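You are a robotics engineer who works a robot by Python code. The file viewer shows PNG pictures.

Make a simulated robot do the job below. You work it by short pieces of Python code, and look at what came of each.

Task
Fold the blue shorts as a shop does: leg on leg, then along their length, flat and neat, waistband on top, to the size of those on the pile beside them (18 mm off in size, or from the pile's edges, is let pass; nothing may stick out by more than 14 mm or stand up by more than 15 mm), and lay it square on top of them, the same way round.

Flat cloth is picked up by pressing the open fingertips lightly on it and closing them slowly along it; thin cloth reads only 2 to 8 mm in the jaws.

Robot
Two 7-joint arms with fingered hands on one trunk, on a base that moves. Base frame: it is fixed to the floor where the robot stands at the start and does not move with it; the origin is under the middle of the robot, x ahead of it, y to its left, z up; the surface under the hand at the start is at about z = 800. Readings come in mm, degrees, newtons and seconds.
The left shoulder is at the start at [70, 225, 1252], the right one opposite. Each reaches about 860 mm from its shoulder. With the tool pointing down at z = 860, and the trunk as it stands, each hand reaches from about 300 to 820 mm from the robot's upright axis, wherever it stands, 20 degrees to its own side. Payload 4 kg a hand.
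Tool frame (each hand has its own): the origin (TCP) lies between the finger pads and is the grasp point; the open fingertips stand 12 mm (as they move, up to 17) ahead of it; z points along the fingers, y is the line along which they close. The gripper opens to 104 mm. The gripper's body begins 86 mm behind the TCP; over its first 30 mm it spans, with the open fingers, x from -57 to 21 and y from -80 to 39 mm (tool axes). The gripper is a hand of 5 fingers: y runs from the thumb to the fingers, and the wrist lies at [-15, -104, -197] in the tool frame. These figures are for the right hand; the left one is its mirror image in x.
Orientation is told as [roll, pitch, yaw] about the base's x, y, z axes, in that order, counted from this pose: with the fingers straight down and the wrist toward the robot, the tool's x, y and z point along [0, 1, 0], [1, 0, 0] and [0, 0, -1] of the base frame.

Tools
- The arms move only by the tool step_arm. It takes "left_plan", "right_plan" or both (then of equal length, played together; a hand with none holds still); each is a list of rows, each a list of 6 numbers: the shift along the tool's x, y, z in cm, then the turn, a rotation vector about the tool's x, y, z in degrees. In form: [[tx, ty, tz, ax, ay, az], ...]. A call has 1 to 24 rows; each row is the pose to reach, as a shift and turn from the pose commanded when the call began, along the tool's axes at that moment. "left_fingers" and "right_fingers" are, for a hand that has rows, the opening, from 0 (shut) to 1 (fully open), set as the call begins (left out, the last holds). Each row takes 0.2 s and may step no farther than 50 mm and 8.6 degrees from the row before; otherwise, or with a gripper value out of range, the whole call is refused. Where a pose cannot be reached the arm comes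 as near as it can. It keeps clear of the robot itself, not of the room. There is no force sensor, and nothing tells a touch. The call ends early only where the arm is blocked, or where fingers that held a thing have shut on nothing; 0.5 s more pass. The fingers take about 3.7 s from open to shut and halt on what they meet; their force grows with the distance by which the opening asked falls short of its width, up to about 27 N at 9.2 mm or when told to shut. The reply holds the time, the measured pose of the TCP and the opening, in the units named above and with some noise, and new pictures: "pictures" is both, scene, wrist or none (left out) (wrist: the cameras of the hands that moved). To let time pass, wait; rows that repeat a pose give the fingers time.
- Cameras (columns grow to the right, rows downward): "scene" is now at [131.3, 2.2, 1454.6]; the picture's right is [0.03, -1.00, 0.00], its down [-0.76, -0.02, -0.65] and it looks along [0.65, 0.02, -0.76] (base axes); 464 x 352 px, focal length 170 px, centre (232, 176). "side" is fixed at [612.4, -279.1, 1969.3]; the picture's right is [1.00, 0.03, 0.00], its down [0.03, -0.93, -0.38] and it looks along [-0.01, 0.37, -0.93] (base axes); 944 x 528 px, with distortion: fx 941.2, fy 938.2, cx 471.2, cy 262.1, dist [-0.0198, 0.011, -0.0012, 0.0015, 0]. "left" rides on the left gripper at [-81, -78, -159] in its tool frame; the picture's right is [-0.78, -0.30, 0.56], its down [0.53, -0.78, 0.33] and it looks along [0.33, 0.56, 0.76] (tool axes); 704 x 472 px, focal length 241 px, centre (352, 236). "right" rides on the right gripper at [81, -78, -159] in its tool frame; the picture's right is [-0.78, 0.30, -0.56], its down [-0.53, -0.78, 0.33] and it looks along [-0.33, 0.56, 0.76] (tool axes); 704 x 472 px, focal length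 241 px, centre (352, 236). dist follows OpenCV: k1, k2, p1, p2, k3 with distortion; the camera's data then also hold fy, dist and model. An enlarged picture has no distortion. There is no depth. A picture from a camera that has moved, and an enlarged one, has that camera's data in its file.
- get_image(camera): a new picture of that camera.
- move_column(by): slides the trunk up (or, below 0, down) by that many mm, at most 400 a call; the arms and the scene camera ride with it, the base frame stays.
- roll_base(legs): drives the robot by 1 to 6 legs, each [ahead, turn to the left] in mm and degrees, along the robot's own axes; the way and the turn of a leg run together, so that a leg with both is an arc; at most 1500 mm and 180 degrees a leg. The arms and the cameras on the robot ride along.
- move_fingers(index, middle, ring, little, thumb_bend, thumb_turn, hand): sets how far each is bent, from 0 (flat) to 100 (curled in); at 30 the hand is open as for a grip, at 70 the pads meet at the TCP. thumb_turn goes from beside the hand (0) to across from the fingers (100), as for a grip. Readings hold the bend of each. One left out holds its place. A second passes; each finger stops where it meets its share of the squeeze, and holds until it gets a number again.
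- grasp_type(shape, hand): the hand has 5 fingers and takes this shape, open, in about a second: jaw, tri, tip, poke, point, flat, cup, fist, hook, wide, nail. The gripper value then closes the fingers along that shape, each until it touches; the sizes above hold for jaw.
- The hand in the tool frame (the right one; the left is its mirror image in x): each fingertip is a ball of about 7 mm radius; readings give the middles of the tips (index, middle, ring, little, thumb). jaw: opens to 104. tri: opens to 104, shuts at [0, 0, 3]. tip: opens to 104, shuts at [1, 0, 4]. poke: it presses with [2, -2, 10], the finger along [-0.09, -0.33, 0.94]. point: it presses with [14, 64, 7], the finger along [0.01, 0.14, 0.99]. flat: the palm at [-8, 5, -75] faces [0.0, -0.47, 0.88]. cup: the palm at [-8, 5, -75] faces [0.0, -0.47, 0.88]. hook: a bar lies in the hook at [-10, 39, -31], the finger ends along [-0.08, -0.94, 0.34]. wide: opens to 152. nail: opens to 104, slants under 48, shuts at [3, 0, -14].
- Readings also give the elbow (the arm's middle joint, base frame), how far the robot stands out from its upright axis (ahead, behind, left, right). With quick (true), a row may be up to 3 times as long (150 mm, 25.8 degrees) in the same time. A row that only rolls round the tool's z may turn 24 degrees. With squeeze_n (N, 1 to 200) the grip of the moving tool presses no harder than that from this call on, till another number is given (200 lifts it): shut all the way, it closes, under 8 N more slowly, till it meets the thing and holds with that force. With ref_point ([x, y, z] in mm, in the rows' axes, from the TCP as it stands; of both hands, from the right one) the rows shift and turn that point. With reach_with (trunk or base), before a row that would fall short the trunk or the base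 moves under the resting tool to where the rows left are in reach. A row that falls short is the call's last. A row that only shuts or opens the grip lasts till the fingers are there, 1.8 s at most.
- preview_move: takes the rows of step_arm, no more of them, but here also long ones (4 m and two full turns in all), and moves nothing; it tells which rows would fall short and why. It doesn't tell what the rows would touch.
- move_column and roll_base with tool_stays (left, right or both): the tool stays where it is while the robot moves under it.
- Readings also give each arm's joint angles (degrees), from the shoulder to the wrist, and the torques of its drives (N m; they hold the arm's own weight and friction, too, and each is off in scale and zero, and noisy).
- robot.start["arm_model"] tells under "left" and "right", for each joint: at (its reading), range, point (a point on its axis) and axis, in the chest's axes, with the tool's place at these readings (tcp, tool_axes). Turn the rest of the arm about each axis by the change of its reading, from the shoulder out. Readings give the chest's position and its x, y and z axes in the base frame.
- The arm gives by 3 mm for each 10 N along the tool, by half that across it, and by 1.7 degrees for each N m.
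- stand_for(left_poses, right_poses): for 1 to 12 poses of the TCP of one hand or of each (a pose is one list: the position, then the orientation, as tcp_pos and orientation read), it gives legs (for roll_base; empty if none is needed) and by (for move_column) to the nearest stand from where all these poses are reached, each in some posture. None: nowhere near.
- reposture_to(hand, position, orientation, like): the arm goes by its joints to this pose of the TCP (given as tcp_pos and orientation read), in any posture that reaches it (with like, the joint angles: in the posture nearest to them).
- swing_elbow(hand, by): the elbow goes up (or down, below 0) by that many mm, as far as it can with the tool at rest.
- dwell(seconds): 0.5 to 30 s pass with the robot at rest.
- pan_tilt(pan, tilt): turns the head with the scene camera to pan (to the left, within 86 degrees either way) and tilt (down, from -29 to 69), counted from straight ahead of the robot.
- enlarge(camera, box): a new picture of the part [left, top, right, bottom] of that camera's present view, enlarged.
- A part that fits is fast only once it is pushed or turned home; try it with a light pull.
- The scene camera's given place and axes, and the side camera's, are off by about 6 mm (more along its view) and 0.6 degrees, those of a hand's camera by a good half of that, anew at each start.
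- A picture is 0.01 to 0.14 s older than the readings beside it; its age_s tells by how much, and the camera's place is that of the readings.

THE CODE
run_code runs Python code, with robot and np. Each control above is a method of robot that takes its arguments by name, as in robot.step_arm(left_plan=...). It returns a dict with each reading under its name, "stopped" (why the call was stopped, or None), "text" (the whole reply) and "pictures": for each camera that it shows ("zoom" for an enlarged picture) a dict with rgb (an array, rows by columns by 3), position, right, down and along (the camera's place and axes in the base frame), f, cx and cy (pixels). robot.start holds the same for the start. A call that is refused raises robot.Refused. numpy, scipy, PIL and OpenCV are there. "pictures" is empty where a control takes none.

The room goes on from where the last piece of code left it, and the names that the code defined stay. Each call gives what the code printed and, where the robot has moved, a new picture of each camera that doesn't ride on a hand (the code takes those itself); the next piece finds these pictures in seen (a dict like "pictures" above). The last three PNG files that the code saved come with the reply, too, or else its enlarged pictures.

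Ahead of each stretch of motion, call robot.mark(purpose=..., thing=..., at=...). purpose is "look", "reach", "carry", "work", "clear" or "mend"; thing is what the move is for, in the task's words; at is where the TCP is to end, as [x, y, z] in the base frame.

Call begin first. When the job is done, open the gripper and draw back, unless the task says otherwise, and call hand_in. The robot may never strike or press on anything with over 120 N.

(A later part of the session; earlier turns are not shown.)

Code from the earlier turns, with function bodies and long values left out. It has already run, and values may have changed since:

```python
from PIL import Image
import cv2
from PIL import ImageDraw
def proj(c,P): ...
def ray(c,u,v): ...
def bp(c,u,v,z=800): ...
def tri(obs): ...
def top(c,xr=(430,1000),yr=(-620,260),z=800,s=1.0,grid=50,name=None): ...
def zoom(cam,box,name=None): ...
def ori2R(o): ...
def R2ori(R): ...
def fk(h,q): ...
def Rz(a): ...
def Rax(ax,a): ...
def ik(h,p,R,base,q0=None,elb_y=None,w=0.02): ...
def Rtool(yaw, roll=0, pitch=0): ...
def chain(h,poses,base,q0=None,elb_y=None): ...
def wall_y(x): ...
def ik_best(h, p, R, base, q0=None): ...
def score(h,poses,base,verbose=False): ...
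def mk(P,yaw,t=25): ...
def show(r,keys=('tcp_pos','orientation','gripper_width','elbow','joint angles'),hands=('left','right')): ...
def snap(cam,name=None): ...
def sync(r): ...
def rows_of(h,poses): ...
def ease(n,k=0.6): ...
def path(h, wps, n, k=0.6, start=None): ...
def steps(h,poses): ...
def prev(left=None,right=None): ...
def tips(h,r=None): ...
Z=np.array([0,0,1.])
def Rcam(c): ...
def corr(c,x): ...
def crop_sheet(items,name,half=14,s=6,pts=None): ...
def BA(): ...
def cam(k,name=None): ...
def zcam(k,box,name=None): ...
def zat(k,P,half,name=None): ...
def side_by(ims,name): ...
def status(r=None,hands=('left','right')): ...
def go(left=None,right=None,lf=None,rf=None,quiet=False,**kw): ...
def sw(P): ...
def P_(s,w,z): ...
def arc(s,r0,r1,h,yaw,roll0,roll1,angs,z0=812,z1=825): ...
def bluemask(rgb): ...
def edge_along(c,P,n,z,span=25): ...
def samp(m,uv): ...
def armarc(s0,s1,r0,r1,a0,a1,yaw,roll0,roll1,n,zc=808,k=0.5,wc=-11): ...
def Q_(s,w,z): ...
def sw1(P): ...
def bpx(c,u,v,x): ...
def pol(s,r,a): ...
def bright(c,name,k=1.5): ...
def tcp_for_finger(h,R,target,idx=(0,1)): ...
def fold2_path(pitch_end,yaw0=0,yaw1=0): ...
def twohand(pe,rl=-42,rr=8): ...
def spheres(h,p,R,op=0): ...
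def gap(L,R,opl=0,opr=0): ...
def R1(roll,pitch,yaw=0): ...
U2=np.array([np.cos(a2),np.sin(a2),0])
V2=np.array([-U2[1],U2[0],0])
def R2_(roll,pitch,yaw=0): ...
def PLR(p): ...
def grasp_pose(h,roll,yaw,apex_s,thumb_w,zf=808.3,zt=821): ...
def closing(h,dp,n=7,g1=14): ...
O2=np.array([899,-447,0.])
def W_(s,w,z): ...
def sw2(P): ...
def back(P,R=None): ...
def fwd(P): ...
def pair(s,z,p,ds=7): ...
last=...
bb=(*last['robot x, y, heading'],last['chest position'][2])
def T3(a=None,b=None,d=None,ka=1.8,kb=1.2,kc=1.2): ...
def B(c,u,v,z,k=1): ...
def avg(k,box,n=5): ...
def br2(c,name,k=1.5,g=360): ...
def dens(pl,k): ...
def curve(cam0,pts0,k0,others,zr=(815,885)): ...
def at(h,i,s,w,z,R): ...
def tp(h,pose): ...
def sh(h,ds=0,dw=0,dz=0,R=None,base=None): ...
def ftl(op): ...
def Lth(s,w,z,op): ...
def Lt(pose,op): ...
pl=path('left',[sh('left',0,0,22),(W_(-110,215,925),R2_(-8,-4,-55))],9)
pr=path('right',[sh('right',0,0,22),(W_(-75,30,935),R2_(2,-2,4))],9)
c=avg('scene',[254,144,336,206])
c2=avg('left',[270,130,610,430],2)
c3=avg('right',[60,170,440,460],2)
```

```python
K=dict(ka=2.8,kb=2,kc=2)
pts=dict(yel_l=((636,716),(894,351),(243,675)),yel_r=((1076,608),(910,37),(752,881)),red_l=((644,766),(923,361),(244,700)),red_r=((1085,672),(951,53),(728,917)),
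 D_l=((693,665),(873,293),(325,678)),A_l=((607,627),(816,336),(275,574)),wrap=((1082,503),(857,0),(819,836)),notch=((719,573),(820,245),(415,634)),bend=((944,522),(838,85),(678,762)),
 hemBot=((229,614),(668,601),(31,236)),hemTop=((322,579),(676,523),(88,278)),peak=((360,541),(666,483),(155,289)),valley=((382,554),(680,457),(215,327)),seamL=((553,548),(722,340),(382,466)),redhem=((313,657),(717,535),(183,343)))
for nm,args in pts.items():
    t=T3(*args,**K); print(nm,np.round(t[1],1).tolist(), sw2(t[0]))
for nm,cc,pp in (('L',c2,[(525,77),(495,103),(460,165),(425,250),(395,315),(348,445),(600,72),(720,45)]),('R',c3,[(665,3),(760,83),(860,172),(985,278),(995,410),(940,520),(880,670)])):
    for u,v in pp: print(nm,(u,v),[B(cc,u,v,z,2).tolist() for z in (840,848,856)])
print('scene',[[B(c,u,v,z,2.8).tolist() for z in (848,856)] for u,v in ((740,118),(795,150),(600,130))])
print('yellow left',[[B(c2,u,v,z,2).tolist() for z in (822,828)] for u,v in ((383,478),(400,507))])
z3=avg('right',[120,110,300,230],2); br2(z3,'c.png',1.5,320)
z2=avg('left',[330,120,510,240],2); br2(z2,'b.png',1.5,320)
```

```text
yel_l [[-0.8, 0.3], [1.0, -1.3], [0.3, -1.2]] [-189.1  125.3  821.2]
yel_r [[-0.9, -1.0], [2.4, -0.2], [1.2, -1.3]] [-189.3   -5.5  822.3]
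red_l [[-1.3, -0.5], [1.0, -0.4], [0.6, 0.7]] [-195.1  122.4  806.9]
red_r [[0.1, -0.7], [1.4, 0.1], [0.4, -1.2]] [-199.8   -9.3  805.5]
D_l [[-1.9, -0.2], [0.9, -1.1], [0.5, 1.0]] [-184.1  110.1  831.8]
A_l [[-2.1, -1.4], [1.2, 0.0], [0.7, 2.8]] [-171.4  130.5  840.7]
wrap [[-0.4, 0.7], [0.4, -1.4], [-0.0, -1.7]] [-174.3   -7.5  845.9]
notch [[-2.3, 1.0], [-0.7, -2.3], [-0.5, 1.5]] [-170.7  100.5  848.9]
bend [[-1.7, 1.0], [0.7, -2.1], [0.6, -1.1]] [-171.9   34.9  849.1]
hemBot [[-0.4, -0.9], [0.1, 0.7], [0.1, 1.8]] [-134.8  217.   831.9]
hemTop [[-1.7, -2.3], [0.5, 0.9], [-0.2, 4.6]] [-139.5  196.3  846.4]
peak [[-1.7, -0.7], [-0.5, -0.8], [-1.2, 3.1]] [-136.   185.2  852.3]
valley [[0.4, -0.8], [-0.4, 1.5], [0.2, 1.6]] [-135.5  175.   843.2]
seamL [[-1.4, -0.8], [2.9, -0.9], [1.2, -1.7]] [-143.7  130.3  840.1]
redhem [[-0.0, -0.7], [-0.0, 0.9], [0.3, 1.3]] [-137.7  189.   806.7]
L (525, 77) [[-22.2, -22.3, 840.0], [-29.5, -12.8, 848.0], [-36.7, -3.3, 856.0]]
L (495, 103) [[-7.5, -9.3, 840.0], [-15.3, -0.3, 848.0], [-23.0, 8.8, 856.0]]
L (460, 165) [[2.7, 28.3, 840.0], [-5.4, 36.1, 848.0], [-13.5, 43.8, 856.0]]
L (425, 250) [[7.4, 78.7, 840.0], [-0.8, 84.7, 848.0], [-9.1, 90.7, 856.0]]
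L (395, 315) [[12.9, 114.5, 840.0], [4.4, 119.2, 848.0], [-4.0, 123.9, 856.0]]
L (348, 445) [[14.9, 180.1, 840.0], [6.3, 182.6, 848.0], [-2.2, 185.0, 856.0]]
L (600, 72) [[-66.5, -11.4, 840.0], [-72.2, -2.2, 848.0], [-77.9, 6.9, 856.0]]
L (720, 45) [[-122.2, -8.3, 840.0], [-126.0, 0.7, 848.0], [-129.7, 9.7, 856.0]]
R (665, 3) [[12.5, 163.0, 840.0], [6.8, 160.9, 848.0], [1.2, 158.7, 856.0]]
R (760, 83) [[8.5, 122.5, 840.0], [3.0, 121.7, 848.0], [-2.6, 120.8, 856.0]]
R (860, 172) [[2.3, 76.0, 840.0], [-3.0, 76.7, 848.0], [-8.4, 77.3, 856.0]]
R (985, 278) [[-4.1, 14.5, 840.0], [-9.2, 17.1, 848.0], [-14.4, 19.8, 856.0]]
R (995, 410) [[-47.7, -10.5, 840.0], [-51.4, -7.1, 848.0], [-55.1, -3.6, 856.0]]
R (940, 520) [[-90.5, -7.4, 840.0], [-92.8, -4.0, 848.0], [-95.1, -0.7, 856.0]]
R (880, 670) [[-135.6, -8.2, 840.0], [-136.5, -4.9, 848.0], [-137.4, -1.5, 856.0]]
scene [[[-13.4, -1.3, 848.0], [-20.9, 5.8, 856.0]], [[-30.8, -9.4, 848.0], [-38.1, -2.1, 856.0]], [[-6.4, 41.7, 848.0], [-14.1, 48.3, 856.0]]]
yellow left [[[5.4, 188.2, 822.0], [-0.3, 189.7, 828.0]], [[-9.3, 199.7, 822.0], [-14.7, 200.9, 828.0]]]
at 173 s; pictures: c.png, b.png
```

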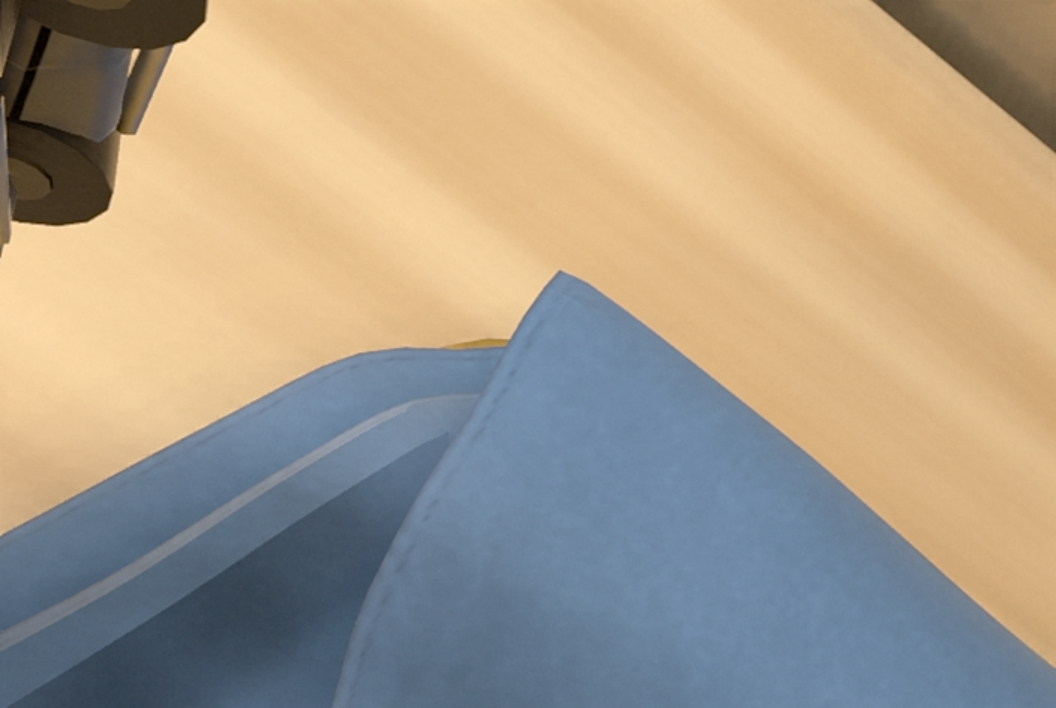

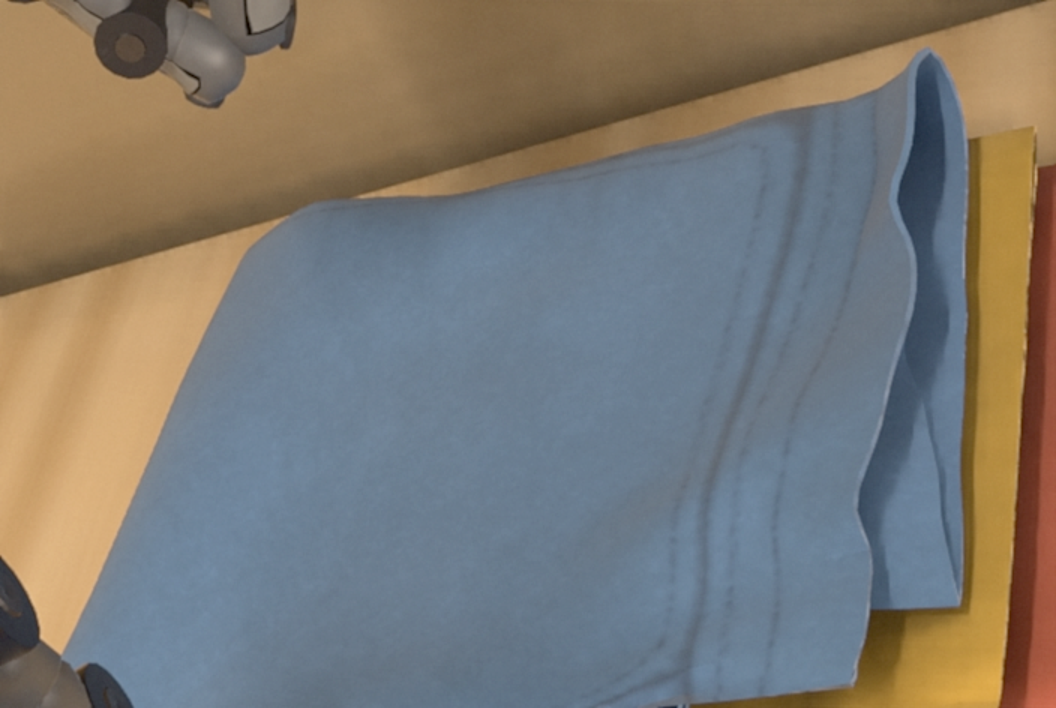

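```python
t=tri([(z3,561/1.5,271/1.5),(c2,348/2,445/2)]); print('blue farL',t[1],sw2(t[0]))
t=tri([(z3,497/1.5,339/1.5),(c2,383/2,478/2),(c,125/2.8,264/2.8)]); print('yel farL',t[1],sw2(t[0]))
print([B(z3,u,v,826,1.5) for u,v in ((505,340),(480,339),(445,348))])
print([B(c,u,v,z,2.8) for u,v in ((125,264),(102,310),(229,630)) for z in (806,822,)])
def topw(cc,z,name,k=3.2):
    ss=np.arange(50,-230,-1/k); ws=np.arange(250,-40,-1/k); S_,Wd=np.meshgrid(ss,ws,indexing='ij')
    P=O2+S_[...,None]*U2+Wd[...,None]*V2+Z*z; uv=proj(cc,P).astype(np.float32)
    im=cv2.remap(np.clip((cc['rgb']/255.)**0.7*320,0,255).astype(np.uint8),uv[...,0]-.5,uv[...,1]-.5,cv2.INTER_CUBIC); im=Image.fromarray(im); d=ImageDraw.Draw(im,'RGBA')
    for s in range(-220,41,20): d.line([(0,(50-s)*k),(im.width,(50-s)*k)],fill=(255,255,255,50)); d.text((2,(50-s)*k),str(s))
    for w in range(-20,241,20): d.line([((250-w)*k,0),((250-w)*k,im.height)],fill=(255,255,255,50)); d.text(((250-w)*k+2,2),str(w))
    im.save(name)
topw(avg('right',[40,110,440,450],2),840,'a.png')
print(O2)
```

```text
blue farL [array([-0.3,  1.7]), array([-0.6,  0. ])] [  1.5 184.2 853.1]
yel farL [array([0.4, 0.4]), array([0.3, 0.6]), array([ 0.3, -0.6])] [ -2.7 190.7 830. ]
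[array([  0.7, 191.4, 826. ]), array([ -2.3, 194.2, 826. ]), array([ -8.2, 196.6, 826. ])]
[array([ 19. , 178.7, 806. ]), array([  4.1, 187. , 822. ]), array([  2.3, 193.1, 806. ]), array([-12.1, 201.1, 822. ]), array([-122.8,  206.9,  806. ]), array([-133.8,  214.5,  822. ])]
[ 899. -447.    0.]
at 173 s; pictures: a.png
```

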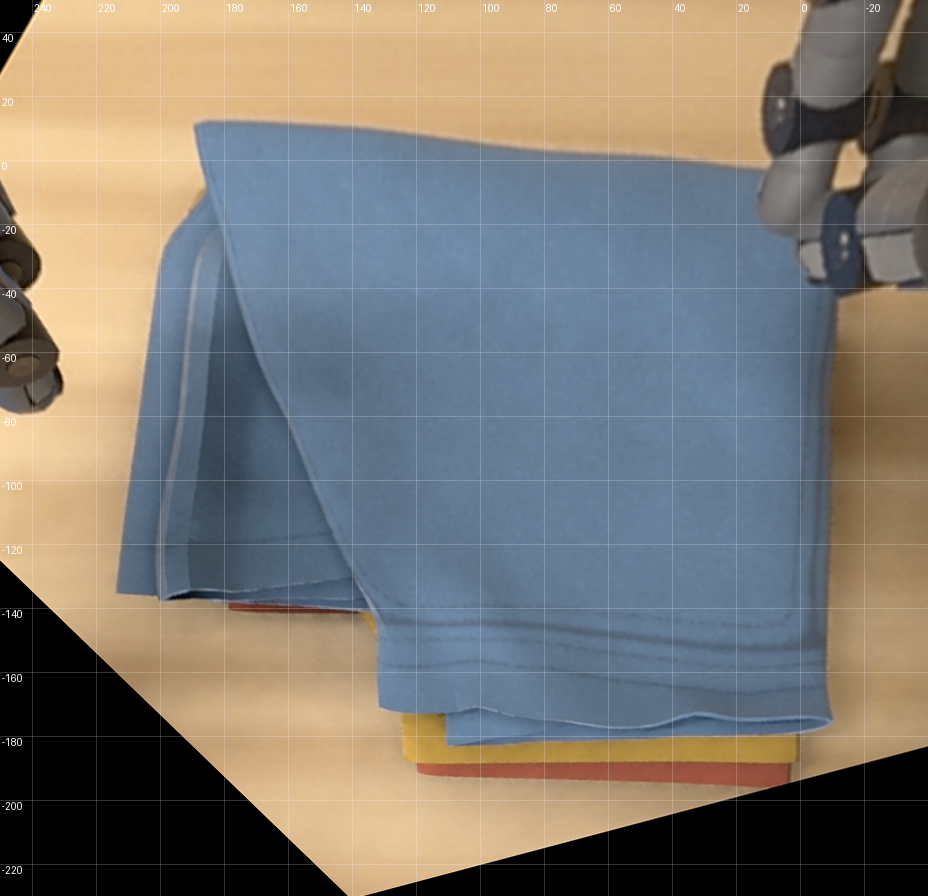

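```python
z2=zat('left',W_(0,184,845),45); br2(z2,'b.png',1.6,330)
for z in (836,842,848,854):
    P=bp(z3,561/1.5,271/1.5,z); print(z,sw2(P),proj(z2,P)*1.6)
z1=zat('scene',W_(0,184,845),20); br2(z1,'a.png',2)
```

```text
836 [ 14.1 191.  836. ] [508.9 463.2]
842 [  9.9 188.7 842. ] [506.9 428.2]
848 [  5.6 186.4 848. ] [504.9 392. ]
854 [  1.4 184.1 854. ] [502.7 354.5]
at 173 s; pictures: b.png, a.png
```

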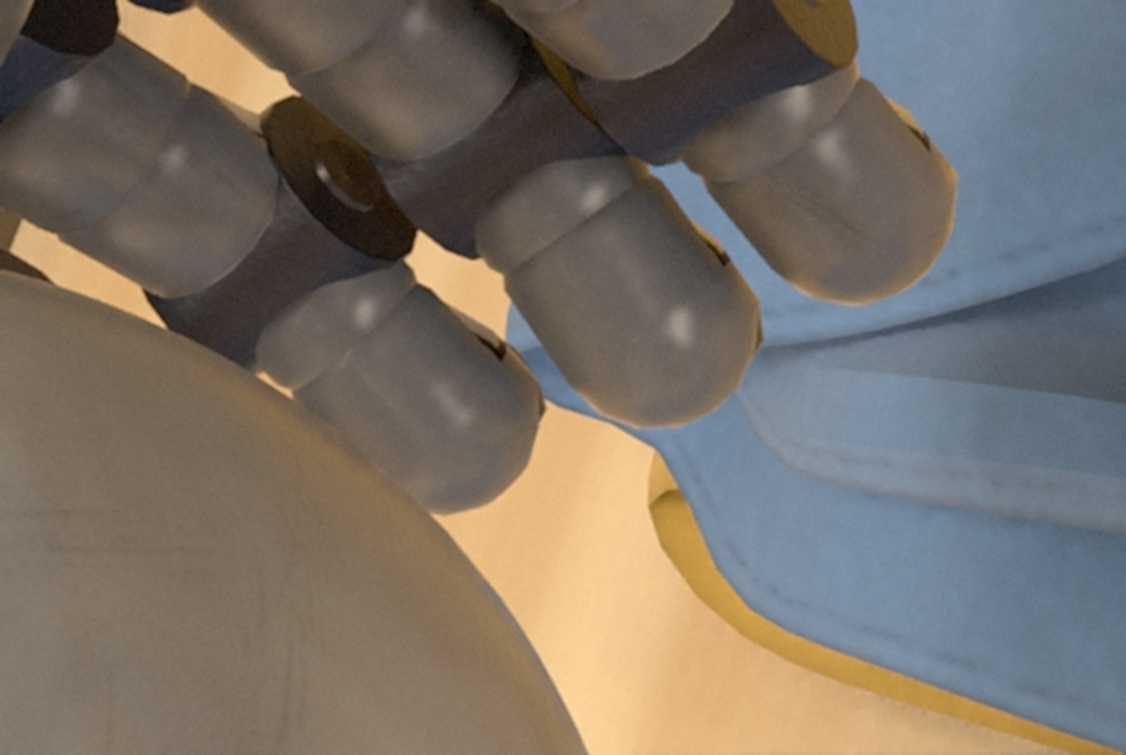

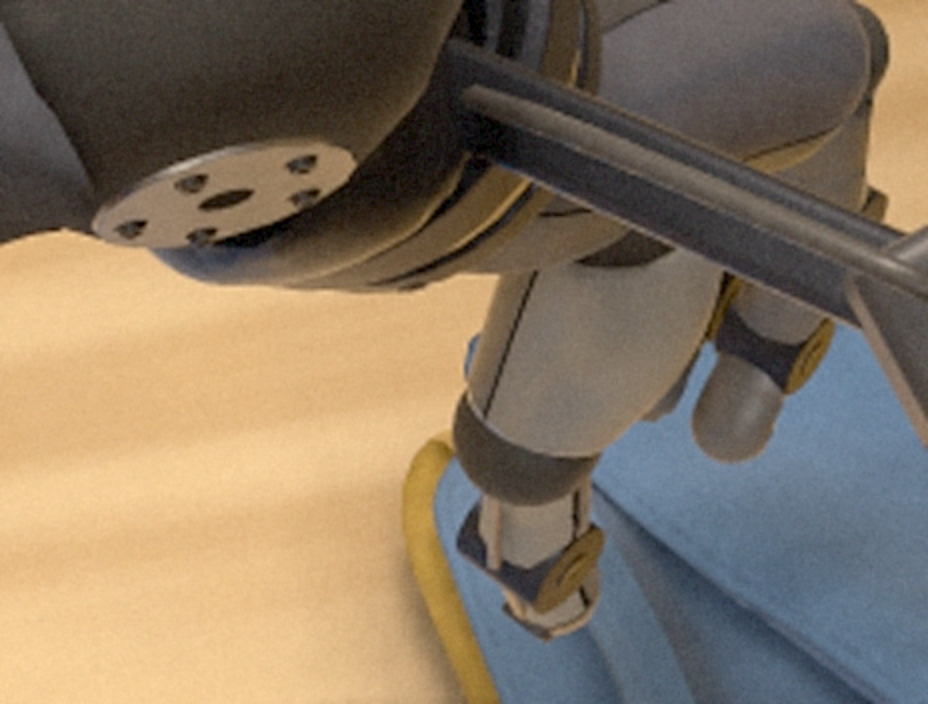

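```python
seamR=[(561,271),(530,308),(510,340),(470,415),(420,490),(375,585),(345,660)]
seamLz=[(507,345),(765,348),(900,315),(1126,255)]
print(curve(z3,seamR,1.5,[(z2,seamLz,1.6)],zr=(830,870)))
sR=[(548,25),(520,75),(485,135),(465,200),(435,275),(410,335),(392,400),(382,466)]
sL=[(348,445),(415,442),(500,420),(555,397),(620,375),(690,350),(722,345)]
sS=[(235,305),(330,377),(440,460),(520,522),(550,555)]
print(curve(c3,sR,2,[(c2,sL,2)],zr=(830,870)))
print(curve(c3,sR[2:],2,[(c,sS,2.8)],zr=(830,870)))
zL=avg('left',[370,125,500,212],3); br2(zL,'b.png',1.8,330)
zS=avg('scene',[288,146,330,178],4); br2(zS,'a.png',2.5)
zR=avg('right',[240,230,400,440],3); br2(zR,'c.png',1.8,330)
```

```text
[[  0.4 183.6 855.5   3. ]
 [ -8.9 182.5 854.2   0.5]
 [-15.  181.3 852.    0.4]
 [-28.3 178.2 846.5   0.5]
 [-45.5 173.8 848.    0.6]
 [-62.6 168.  847.    0.2]
 [-74.4 163.5 844.8  48.5]]
[[ -24.8  178.8  847.     0.1]
 [ -43.5  173.4  846.2    0.2]
 [ -64.9  167.3  847.     0.1]
 [ -83.   158.7  846.5    0.2]
 [-103.3  150.5  846.8    0.1]
 [-118.2  144.7  846.8    0.2]
 [-132.1  137.7  845.     0.1]
 [-144.4  130.4  838.     5.1]]
[[ -64.7  167.4  846.5    0.1]
 [ -82.6  159.   845.2    0.1]
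 [-102.9  150.8  845.2    0.1]
 [-118.   145.   845.5    0.1]
 [-131.9  138.   843.8    0.1]
 [-144.4  130.4  838.     0. ]]
at 173 s; pictures: b.png, a.png, c.png
```

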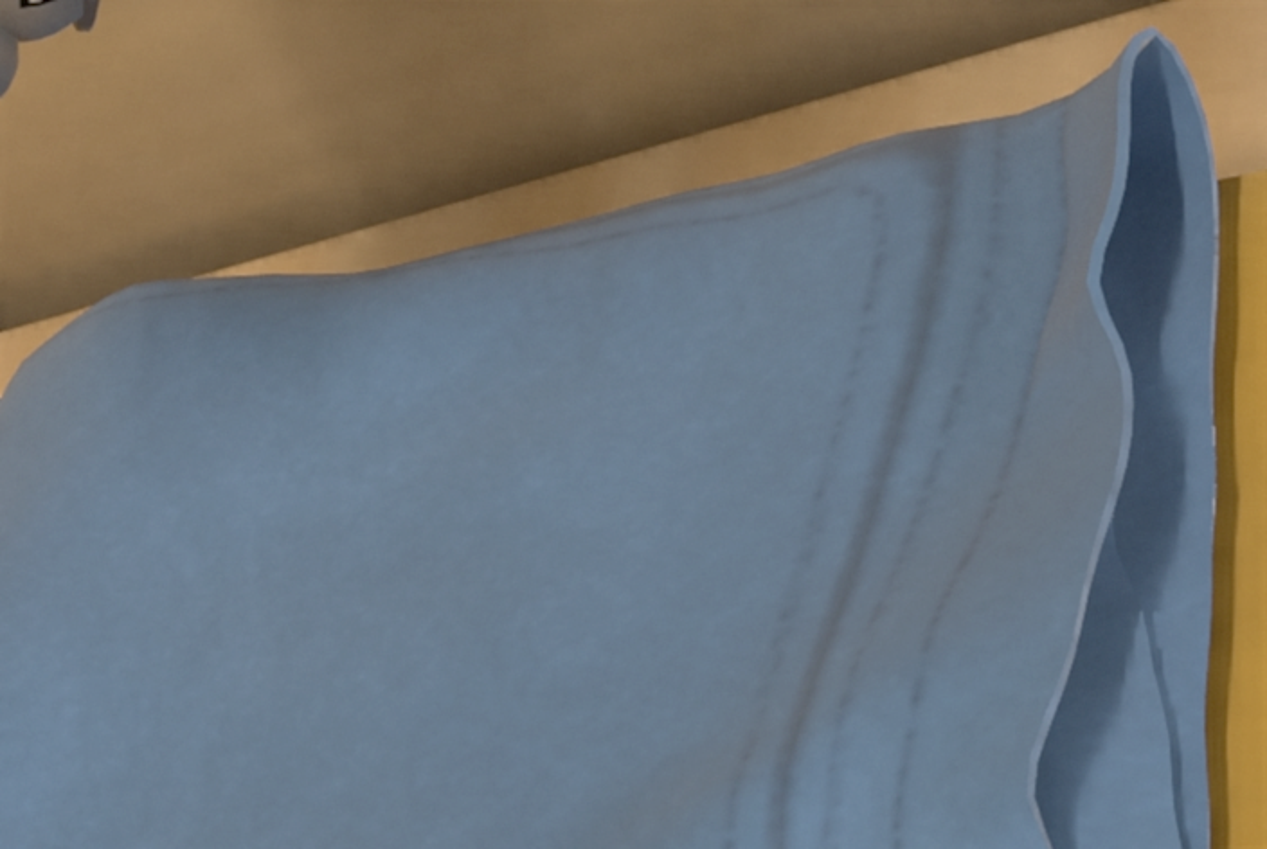

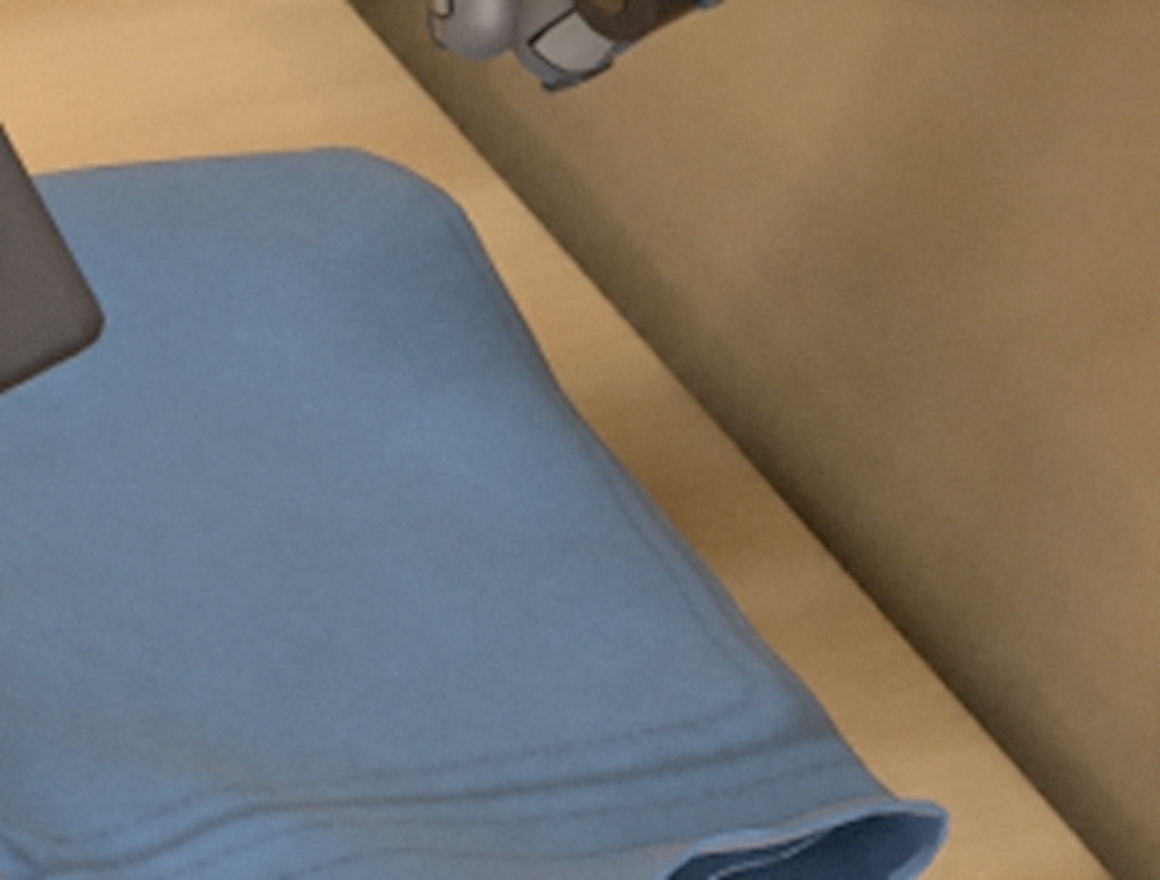

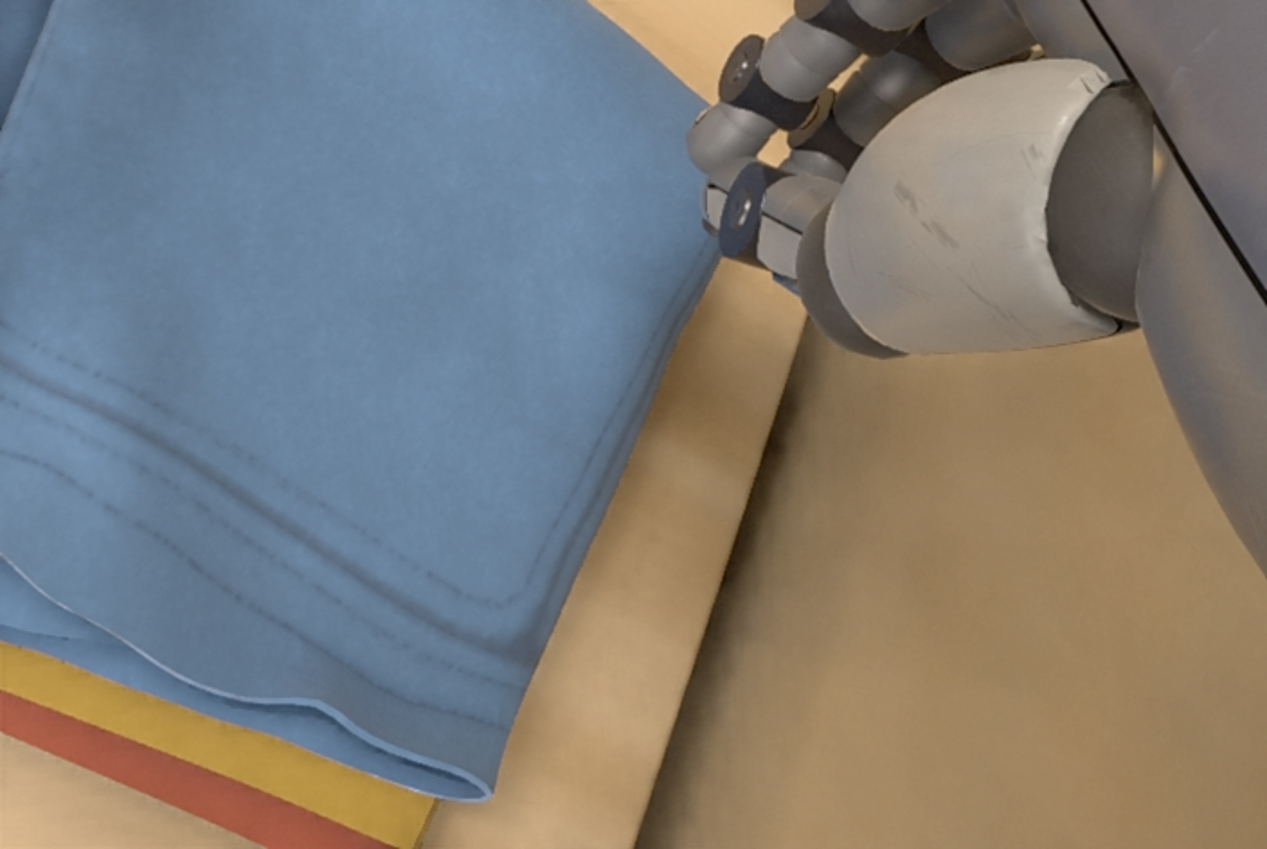

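```python
P0=W_(-130,188,842)
def avgat(k,P,half,n=3):
    cs=[zat(k,P,half) for _ in range(n)]; c_=cs[0]; c_['rgb']=np.mean([x['rgb'].astype(float) for x in cs],0).astype(np.uint8); return c_
hS=avgat('scene',P0,14,6); br2(hS,'a.png',2)
hL=avgat('left',P0,50); br2(hL,'b.png',1.4,340)
hR=avgat('right',P0,70); br2(hR,'c.png',1.4,340)
```

```text
at 173 s; pictures: a.png, b.png, c.png
```

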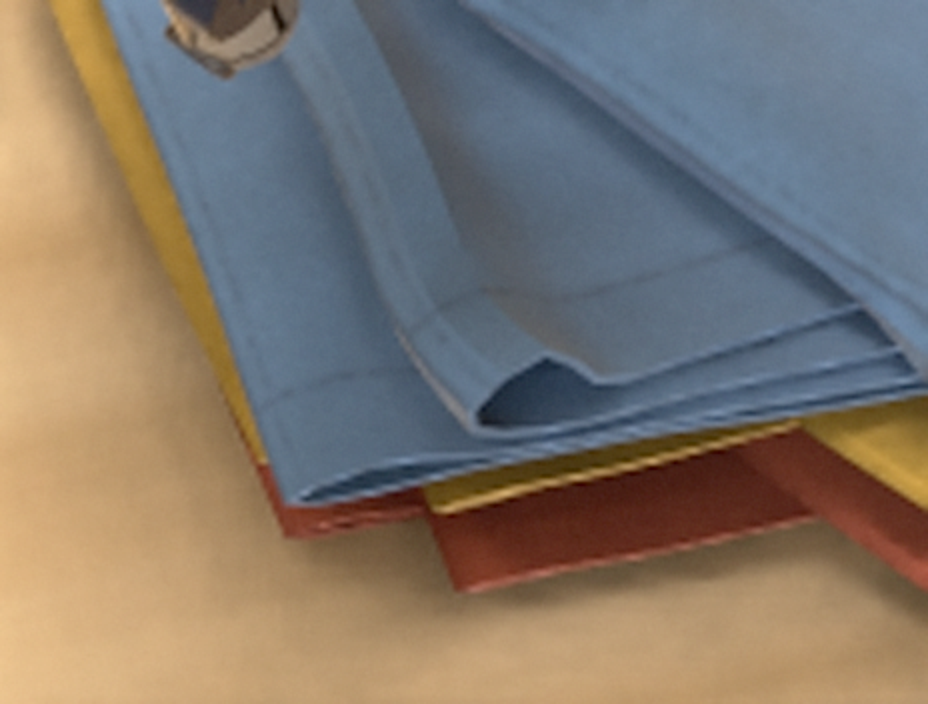

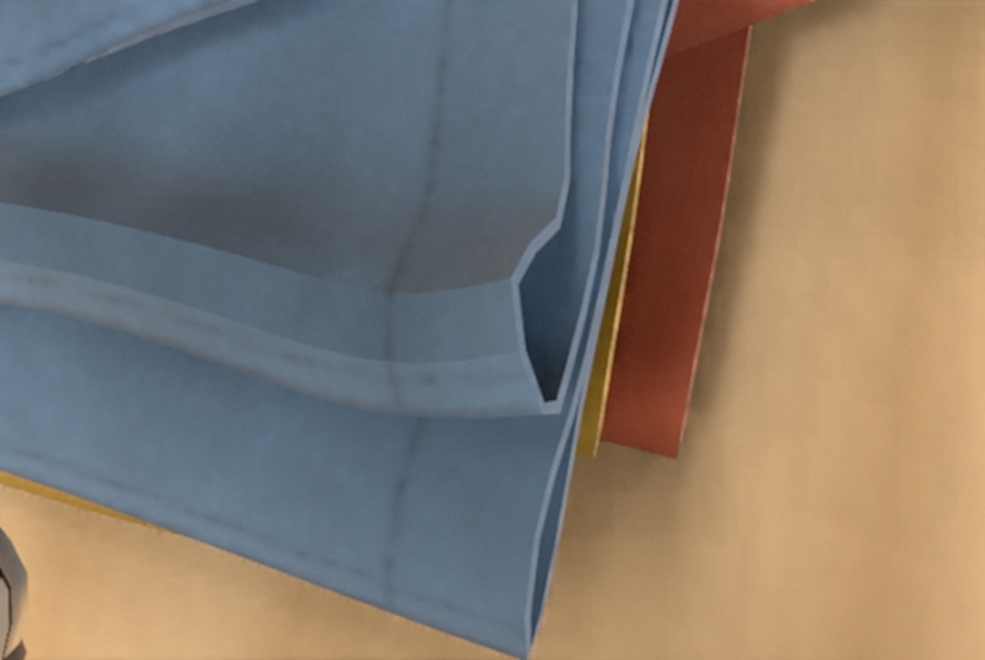

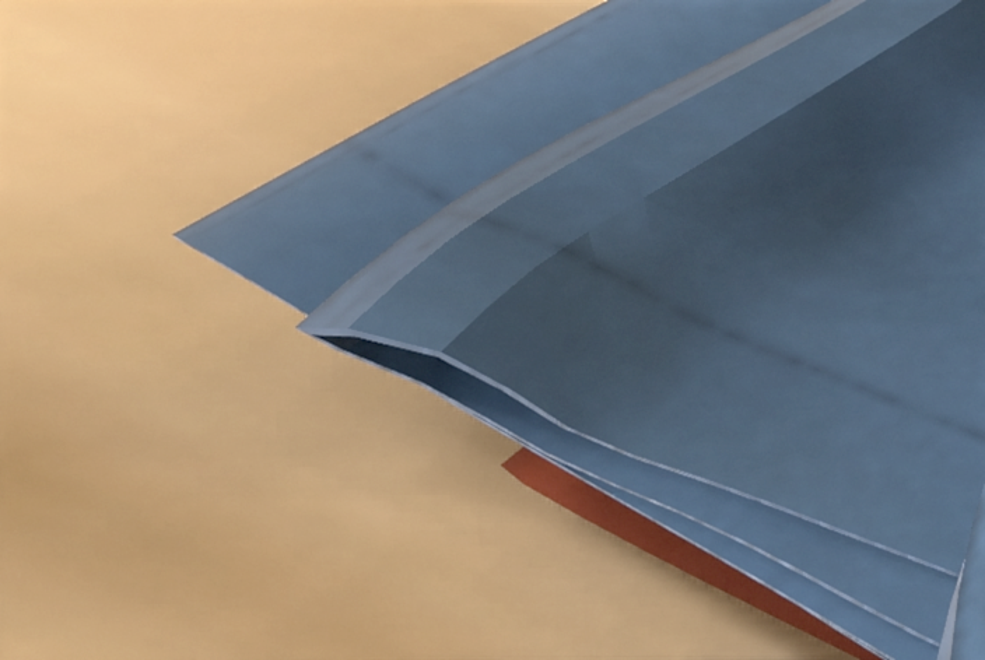

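```python
for nm,a,b,d in (('seam',(470,428),(551,412),(298,327)),('peak',(550,355),(514,278),(442,352)),('valley',(600,382),(560,218),(567,428)),('bot',(290,503),(529,659),(175,235)),('red',(460,591),(678,457),(501,464)),('stitch',(482,290),(388,291),(567,250))):
    t=tri([(hS,a[0]/2,a[1]/2),(hL,b[0]/1.4,b[1]/1.4),(hR,d[0]/1.4,d[1]/1.4)]); t2=tri([(hL,b[0]/1.4,b[1]/1.4),(hR,d[0]/1.4,d[1]/1.4)])
    print(nm,sw2(t[0]),np.round(t[1],1).tolist(),sw2(t2[0]))
```

```text
seam [-139.4  196.6  846.5] [[-3.7, -5.7], [2.0, 4.4], [0.1, 12.0]] [-139.   196.7  848.2]
peak [-136.   185.   852.6] [[-3.6, -3.8], [2.2, 1.0], [-0.5, 8.0]] [-135.6  185.3  853.3]
valley [-135.8  175.6  843.5] [[-2.6, -3.2], [1.8, 1.6], [0.1, 6.3]] [-135.5  175.8  844.4]
bot [-135.1  217.2  832. ] [[-3.3, -2.9], [1.3, -0.8], [-1.5, 6.4]] [-134.7  217.5  832.2]
red [-138.   189.5  806.8] [[-3.2, -2.8], [1.7, 0.1], [-0.3, 5.5]] [-137.6  189.7  807.4]
stitch [-121.9  186.9  849.7] [[-2.0, -2.4], [2.1, 0.6], [-0.0, 3.7]] [-121.7  187.   850.2]
at 173 s; pictures: none, as the robot has not moved
```

```python
qL=np.array(last['left_joint angles']); qR=np.array(last['right_joint angles'])
Lw=[(np.array([745,-170,975.]),R2_(-6,-4,-45)),(np.array([690,-40,1010.]),R2_(-3,-5,-30))]
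Rw=[(np.array([785,-385,985.]),R2_(2,-4,3)),(np.array([690,-290,1010.]),R2_(0,-8,0))]
pl=path('left',Lw,15); pr=path('right',Rw,15)
print([gap(a,b,104,104)[0] for a,b in zip(pl,pr)]); prev(pl,pr)
q=qR
for p_ in pr[1::3]+[pr[-1]]:
    q,e,pts=ik('right',*p_,bb,q); print(q.round(),round(e,1),pts[3:].round().tolist())
q=qL
for p_ in pl[1::4]+[pl[-1]]:
    q,e,pts=ik('left',*p_,bb,q); print(q.round(),round(e,1),pts[3:].round().tolist())
```

```text
[93, 97, 101, 107, 113, 110, 107, 104, 101, 98, 95, 92, 90, 89, 88]
L steps (np.float64(20.6), np.float64(2.2))
R steps (np.float64(17.8), np.float64(0.7))
every row is in reach
left fingertips at the last pose, as now bent (base frame): [[707.0, -56.0, 1008.0], [715.0, -41.0, 1008.0], [723.0, -26.0, 1013.0], [730.0, -13.0, 1025.0], [669.0, -30.0, 1005.0]]
right fingertips at the last pose, as now bent (base frame): [[698.0, -283.0, 1007.0], [694.0, -301.0, 1006.0], [695.0, -318.0, 1011.0], [696.0, -332.0, 1023.0], [689.0, -290.0, 1009.0]]
[ 53.  34. -26.  77.  53. -77.  -6.] 0.0 [[420.0, -437.0, 1018.0], [516.0, -451.0, 1049.0], [705.0, -450.0, 1141.0], [740.0, -444.0, 1099.0]]
[ 51.  36. -25.  87.  53. -81.   1.] 0.0 [[409.0, -445.0, 1016.0], [501.0, -449.0, 1058.0], [679.0, -427.0, 1169.0], [714.0, -422.0, 1127.0]]
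[ 48.  38. -24. 100.  51. -85.  10.] 0.0 [[391.0, -451.0, 1007.0], [478.0, -441.0, 1057.0], [640.0, -391.0, 1183.0], [677.0, -386.0, 1142.0]]
[ 44.  39. -23. 113.  48. -89.  19.] 0.0 [[377.0, -453.0, 998.0], [457.0, -429.0, 1055.0], [598.0, -350.0, 1190.0], [636.0, -347.0, 1151.0]]
[ 42.  40. -23. 122.  46. -92.  25.] 0.0 [[370.0, -451.0, 990.0], [443.0, -417.0, 1051.0], [567.0, -320.0, 1191.0], [605.0, -317.0, 1152.0]]
[ 41.  39. -23. 123.  45. -93.  26.] 0.0 [[369.0, -451.0, 989.0], [441.0, -415.0, 1050.0], [560.0, -313.0, 1191.0], [599.0, -311.0, 1152.0]]
[ 80.  12. -87.  87.  48. -56.  50.] 0.0 [[674.0, 197.0, 1117.0], [695.0, 98.0, 1115.0], [699.0, -112.0, 1117.0], [723.0, -143.0, 1078.0]]
[ 83.  19. -85. 101.  48. -68.  61.] 0.0 [[678.0, 237.0, 1136.0], [687.0, 136.0, 1141.0], [664.0, -73.0, 1156.0], [692.0, -99.0, 1116.0]]
[ 86.  28. -83. 117.  48. -81.  72.] 0.0 [[674.0, 286.0, 1151.0], [670.0, 185.0, 1161.0], [621.0, -19.0, 1184.0], [652.0, -40.0, 1144.0]]
[ 87.  34. -82. 128.  50. -88.  79.] 0.0 [[666.0, 322.0, 1159.0], [655.0, 222.0, 1171.0], [590.0, 23.0, 1195.0], [623.0, 6.0, 1155.0]]
[ 87.  35. -82. 129.  50. -89.  80.] 0.0 [[664.0, 327.0, 1159.0], [652.0, 228.0, 1171.0], [586.0, 29.0, 1196.0], [619.0, 12.0, 1155.0]]
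at 173 s; pictures: scene, side
```

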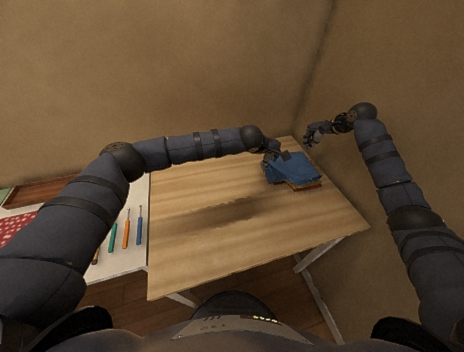

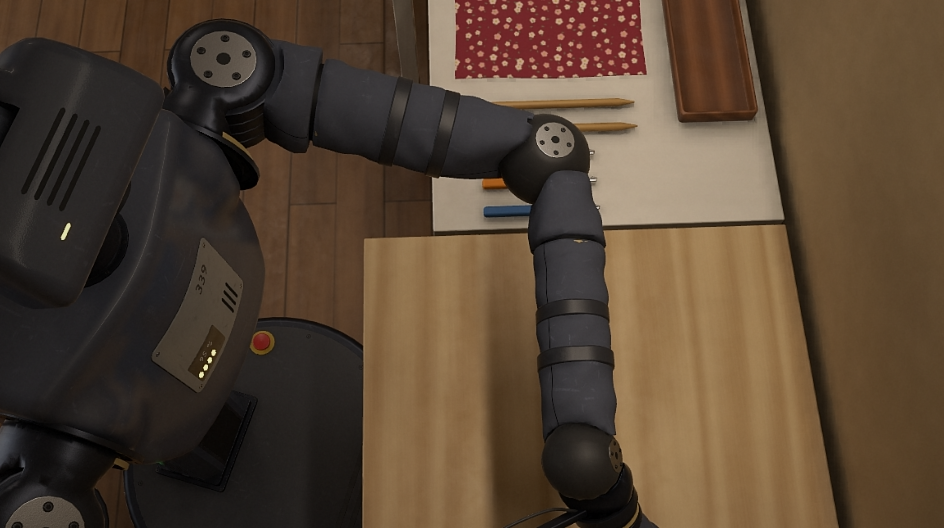

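```python
robot.mark(purpose='clear',thing='blue shorts',at=[float(v) for v in pr[-1][0]])
r=go(pl,pr,lf=1,rf=1)
c=avg('scene',[254,144,336,206]); br2(c,'a.png',2.8)
c2=avgat('left',W_(-90,100,840),110); br2(c2,'b.png',1.8,320)
c3=avgat('right',W_(-90,100,840),120); br2(c3,'c.png',1.8,320)
```

```text
left tcp [690.3, -39.9, 1009.9] err [ 0.3  0.1 -0.1] [ 0.1 -0.1  0. ] w 96.1 elbow [666.0, 327.0, 1158.0] q [86.5, 35.0, -81.6, 129.8, 49.4, -89.9, 79.7]
right tcp [689.5, -290.2, 1010.2] err [-0.5 -0.2  0.2] [-0.1  0.2  0.1] w 100.1 elbow [368.0, -458.0, 995.0] q [41.9, 41.0, -24.6, 124.1, 45.9, -92.2, 27.8]
at 178 s; pictures: scene, side, a.png, b.png, c.png
```

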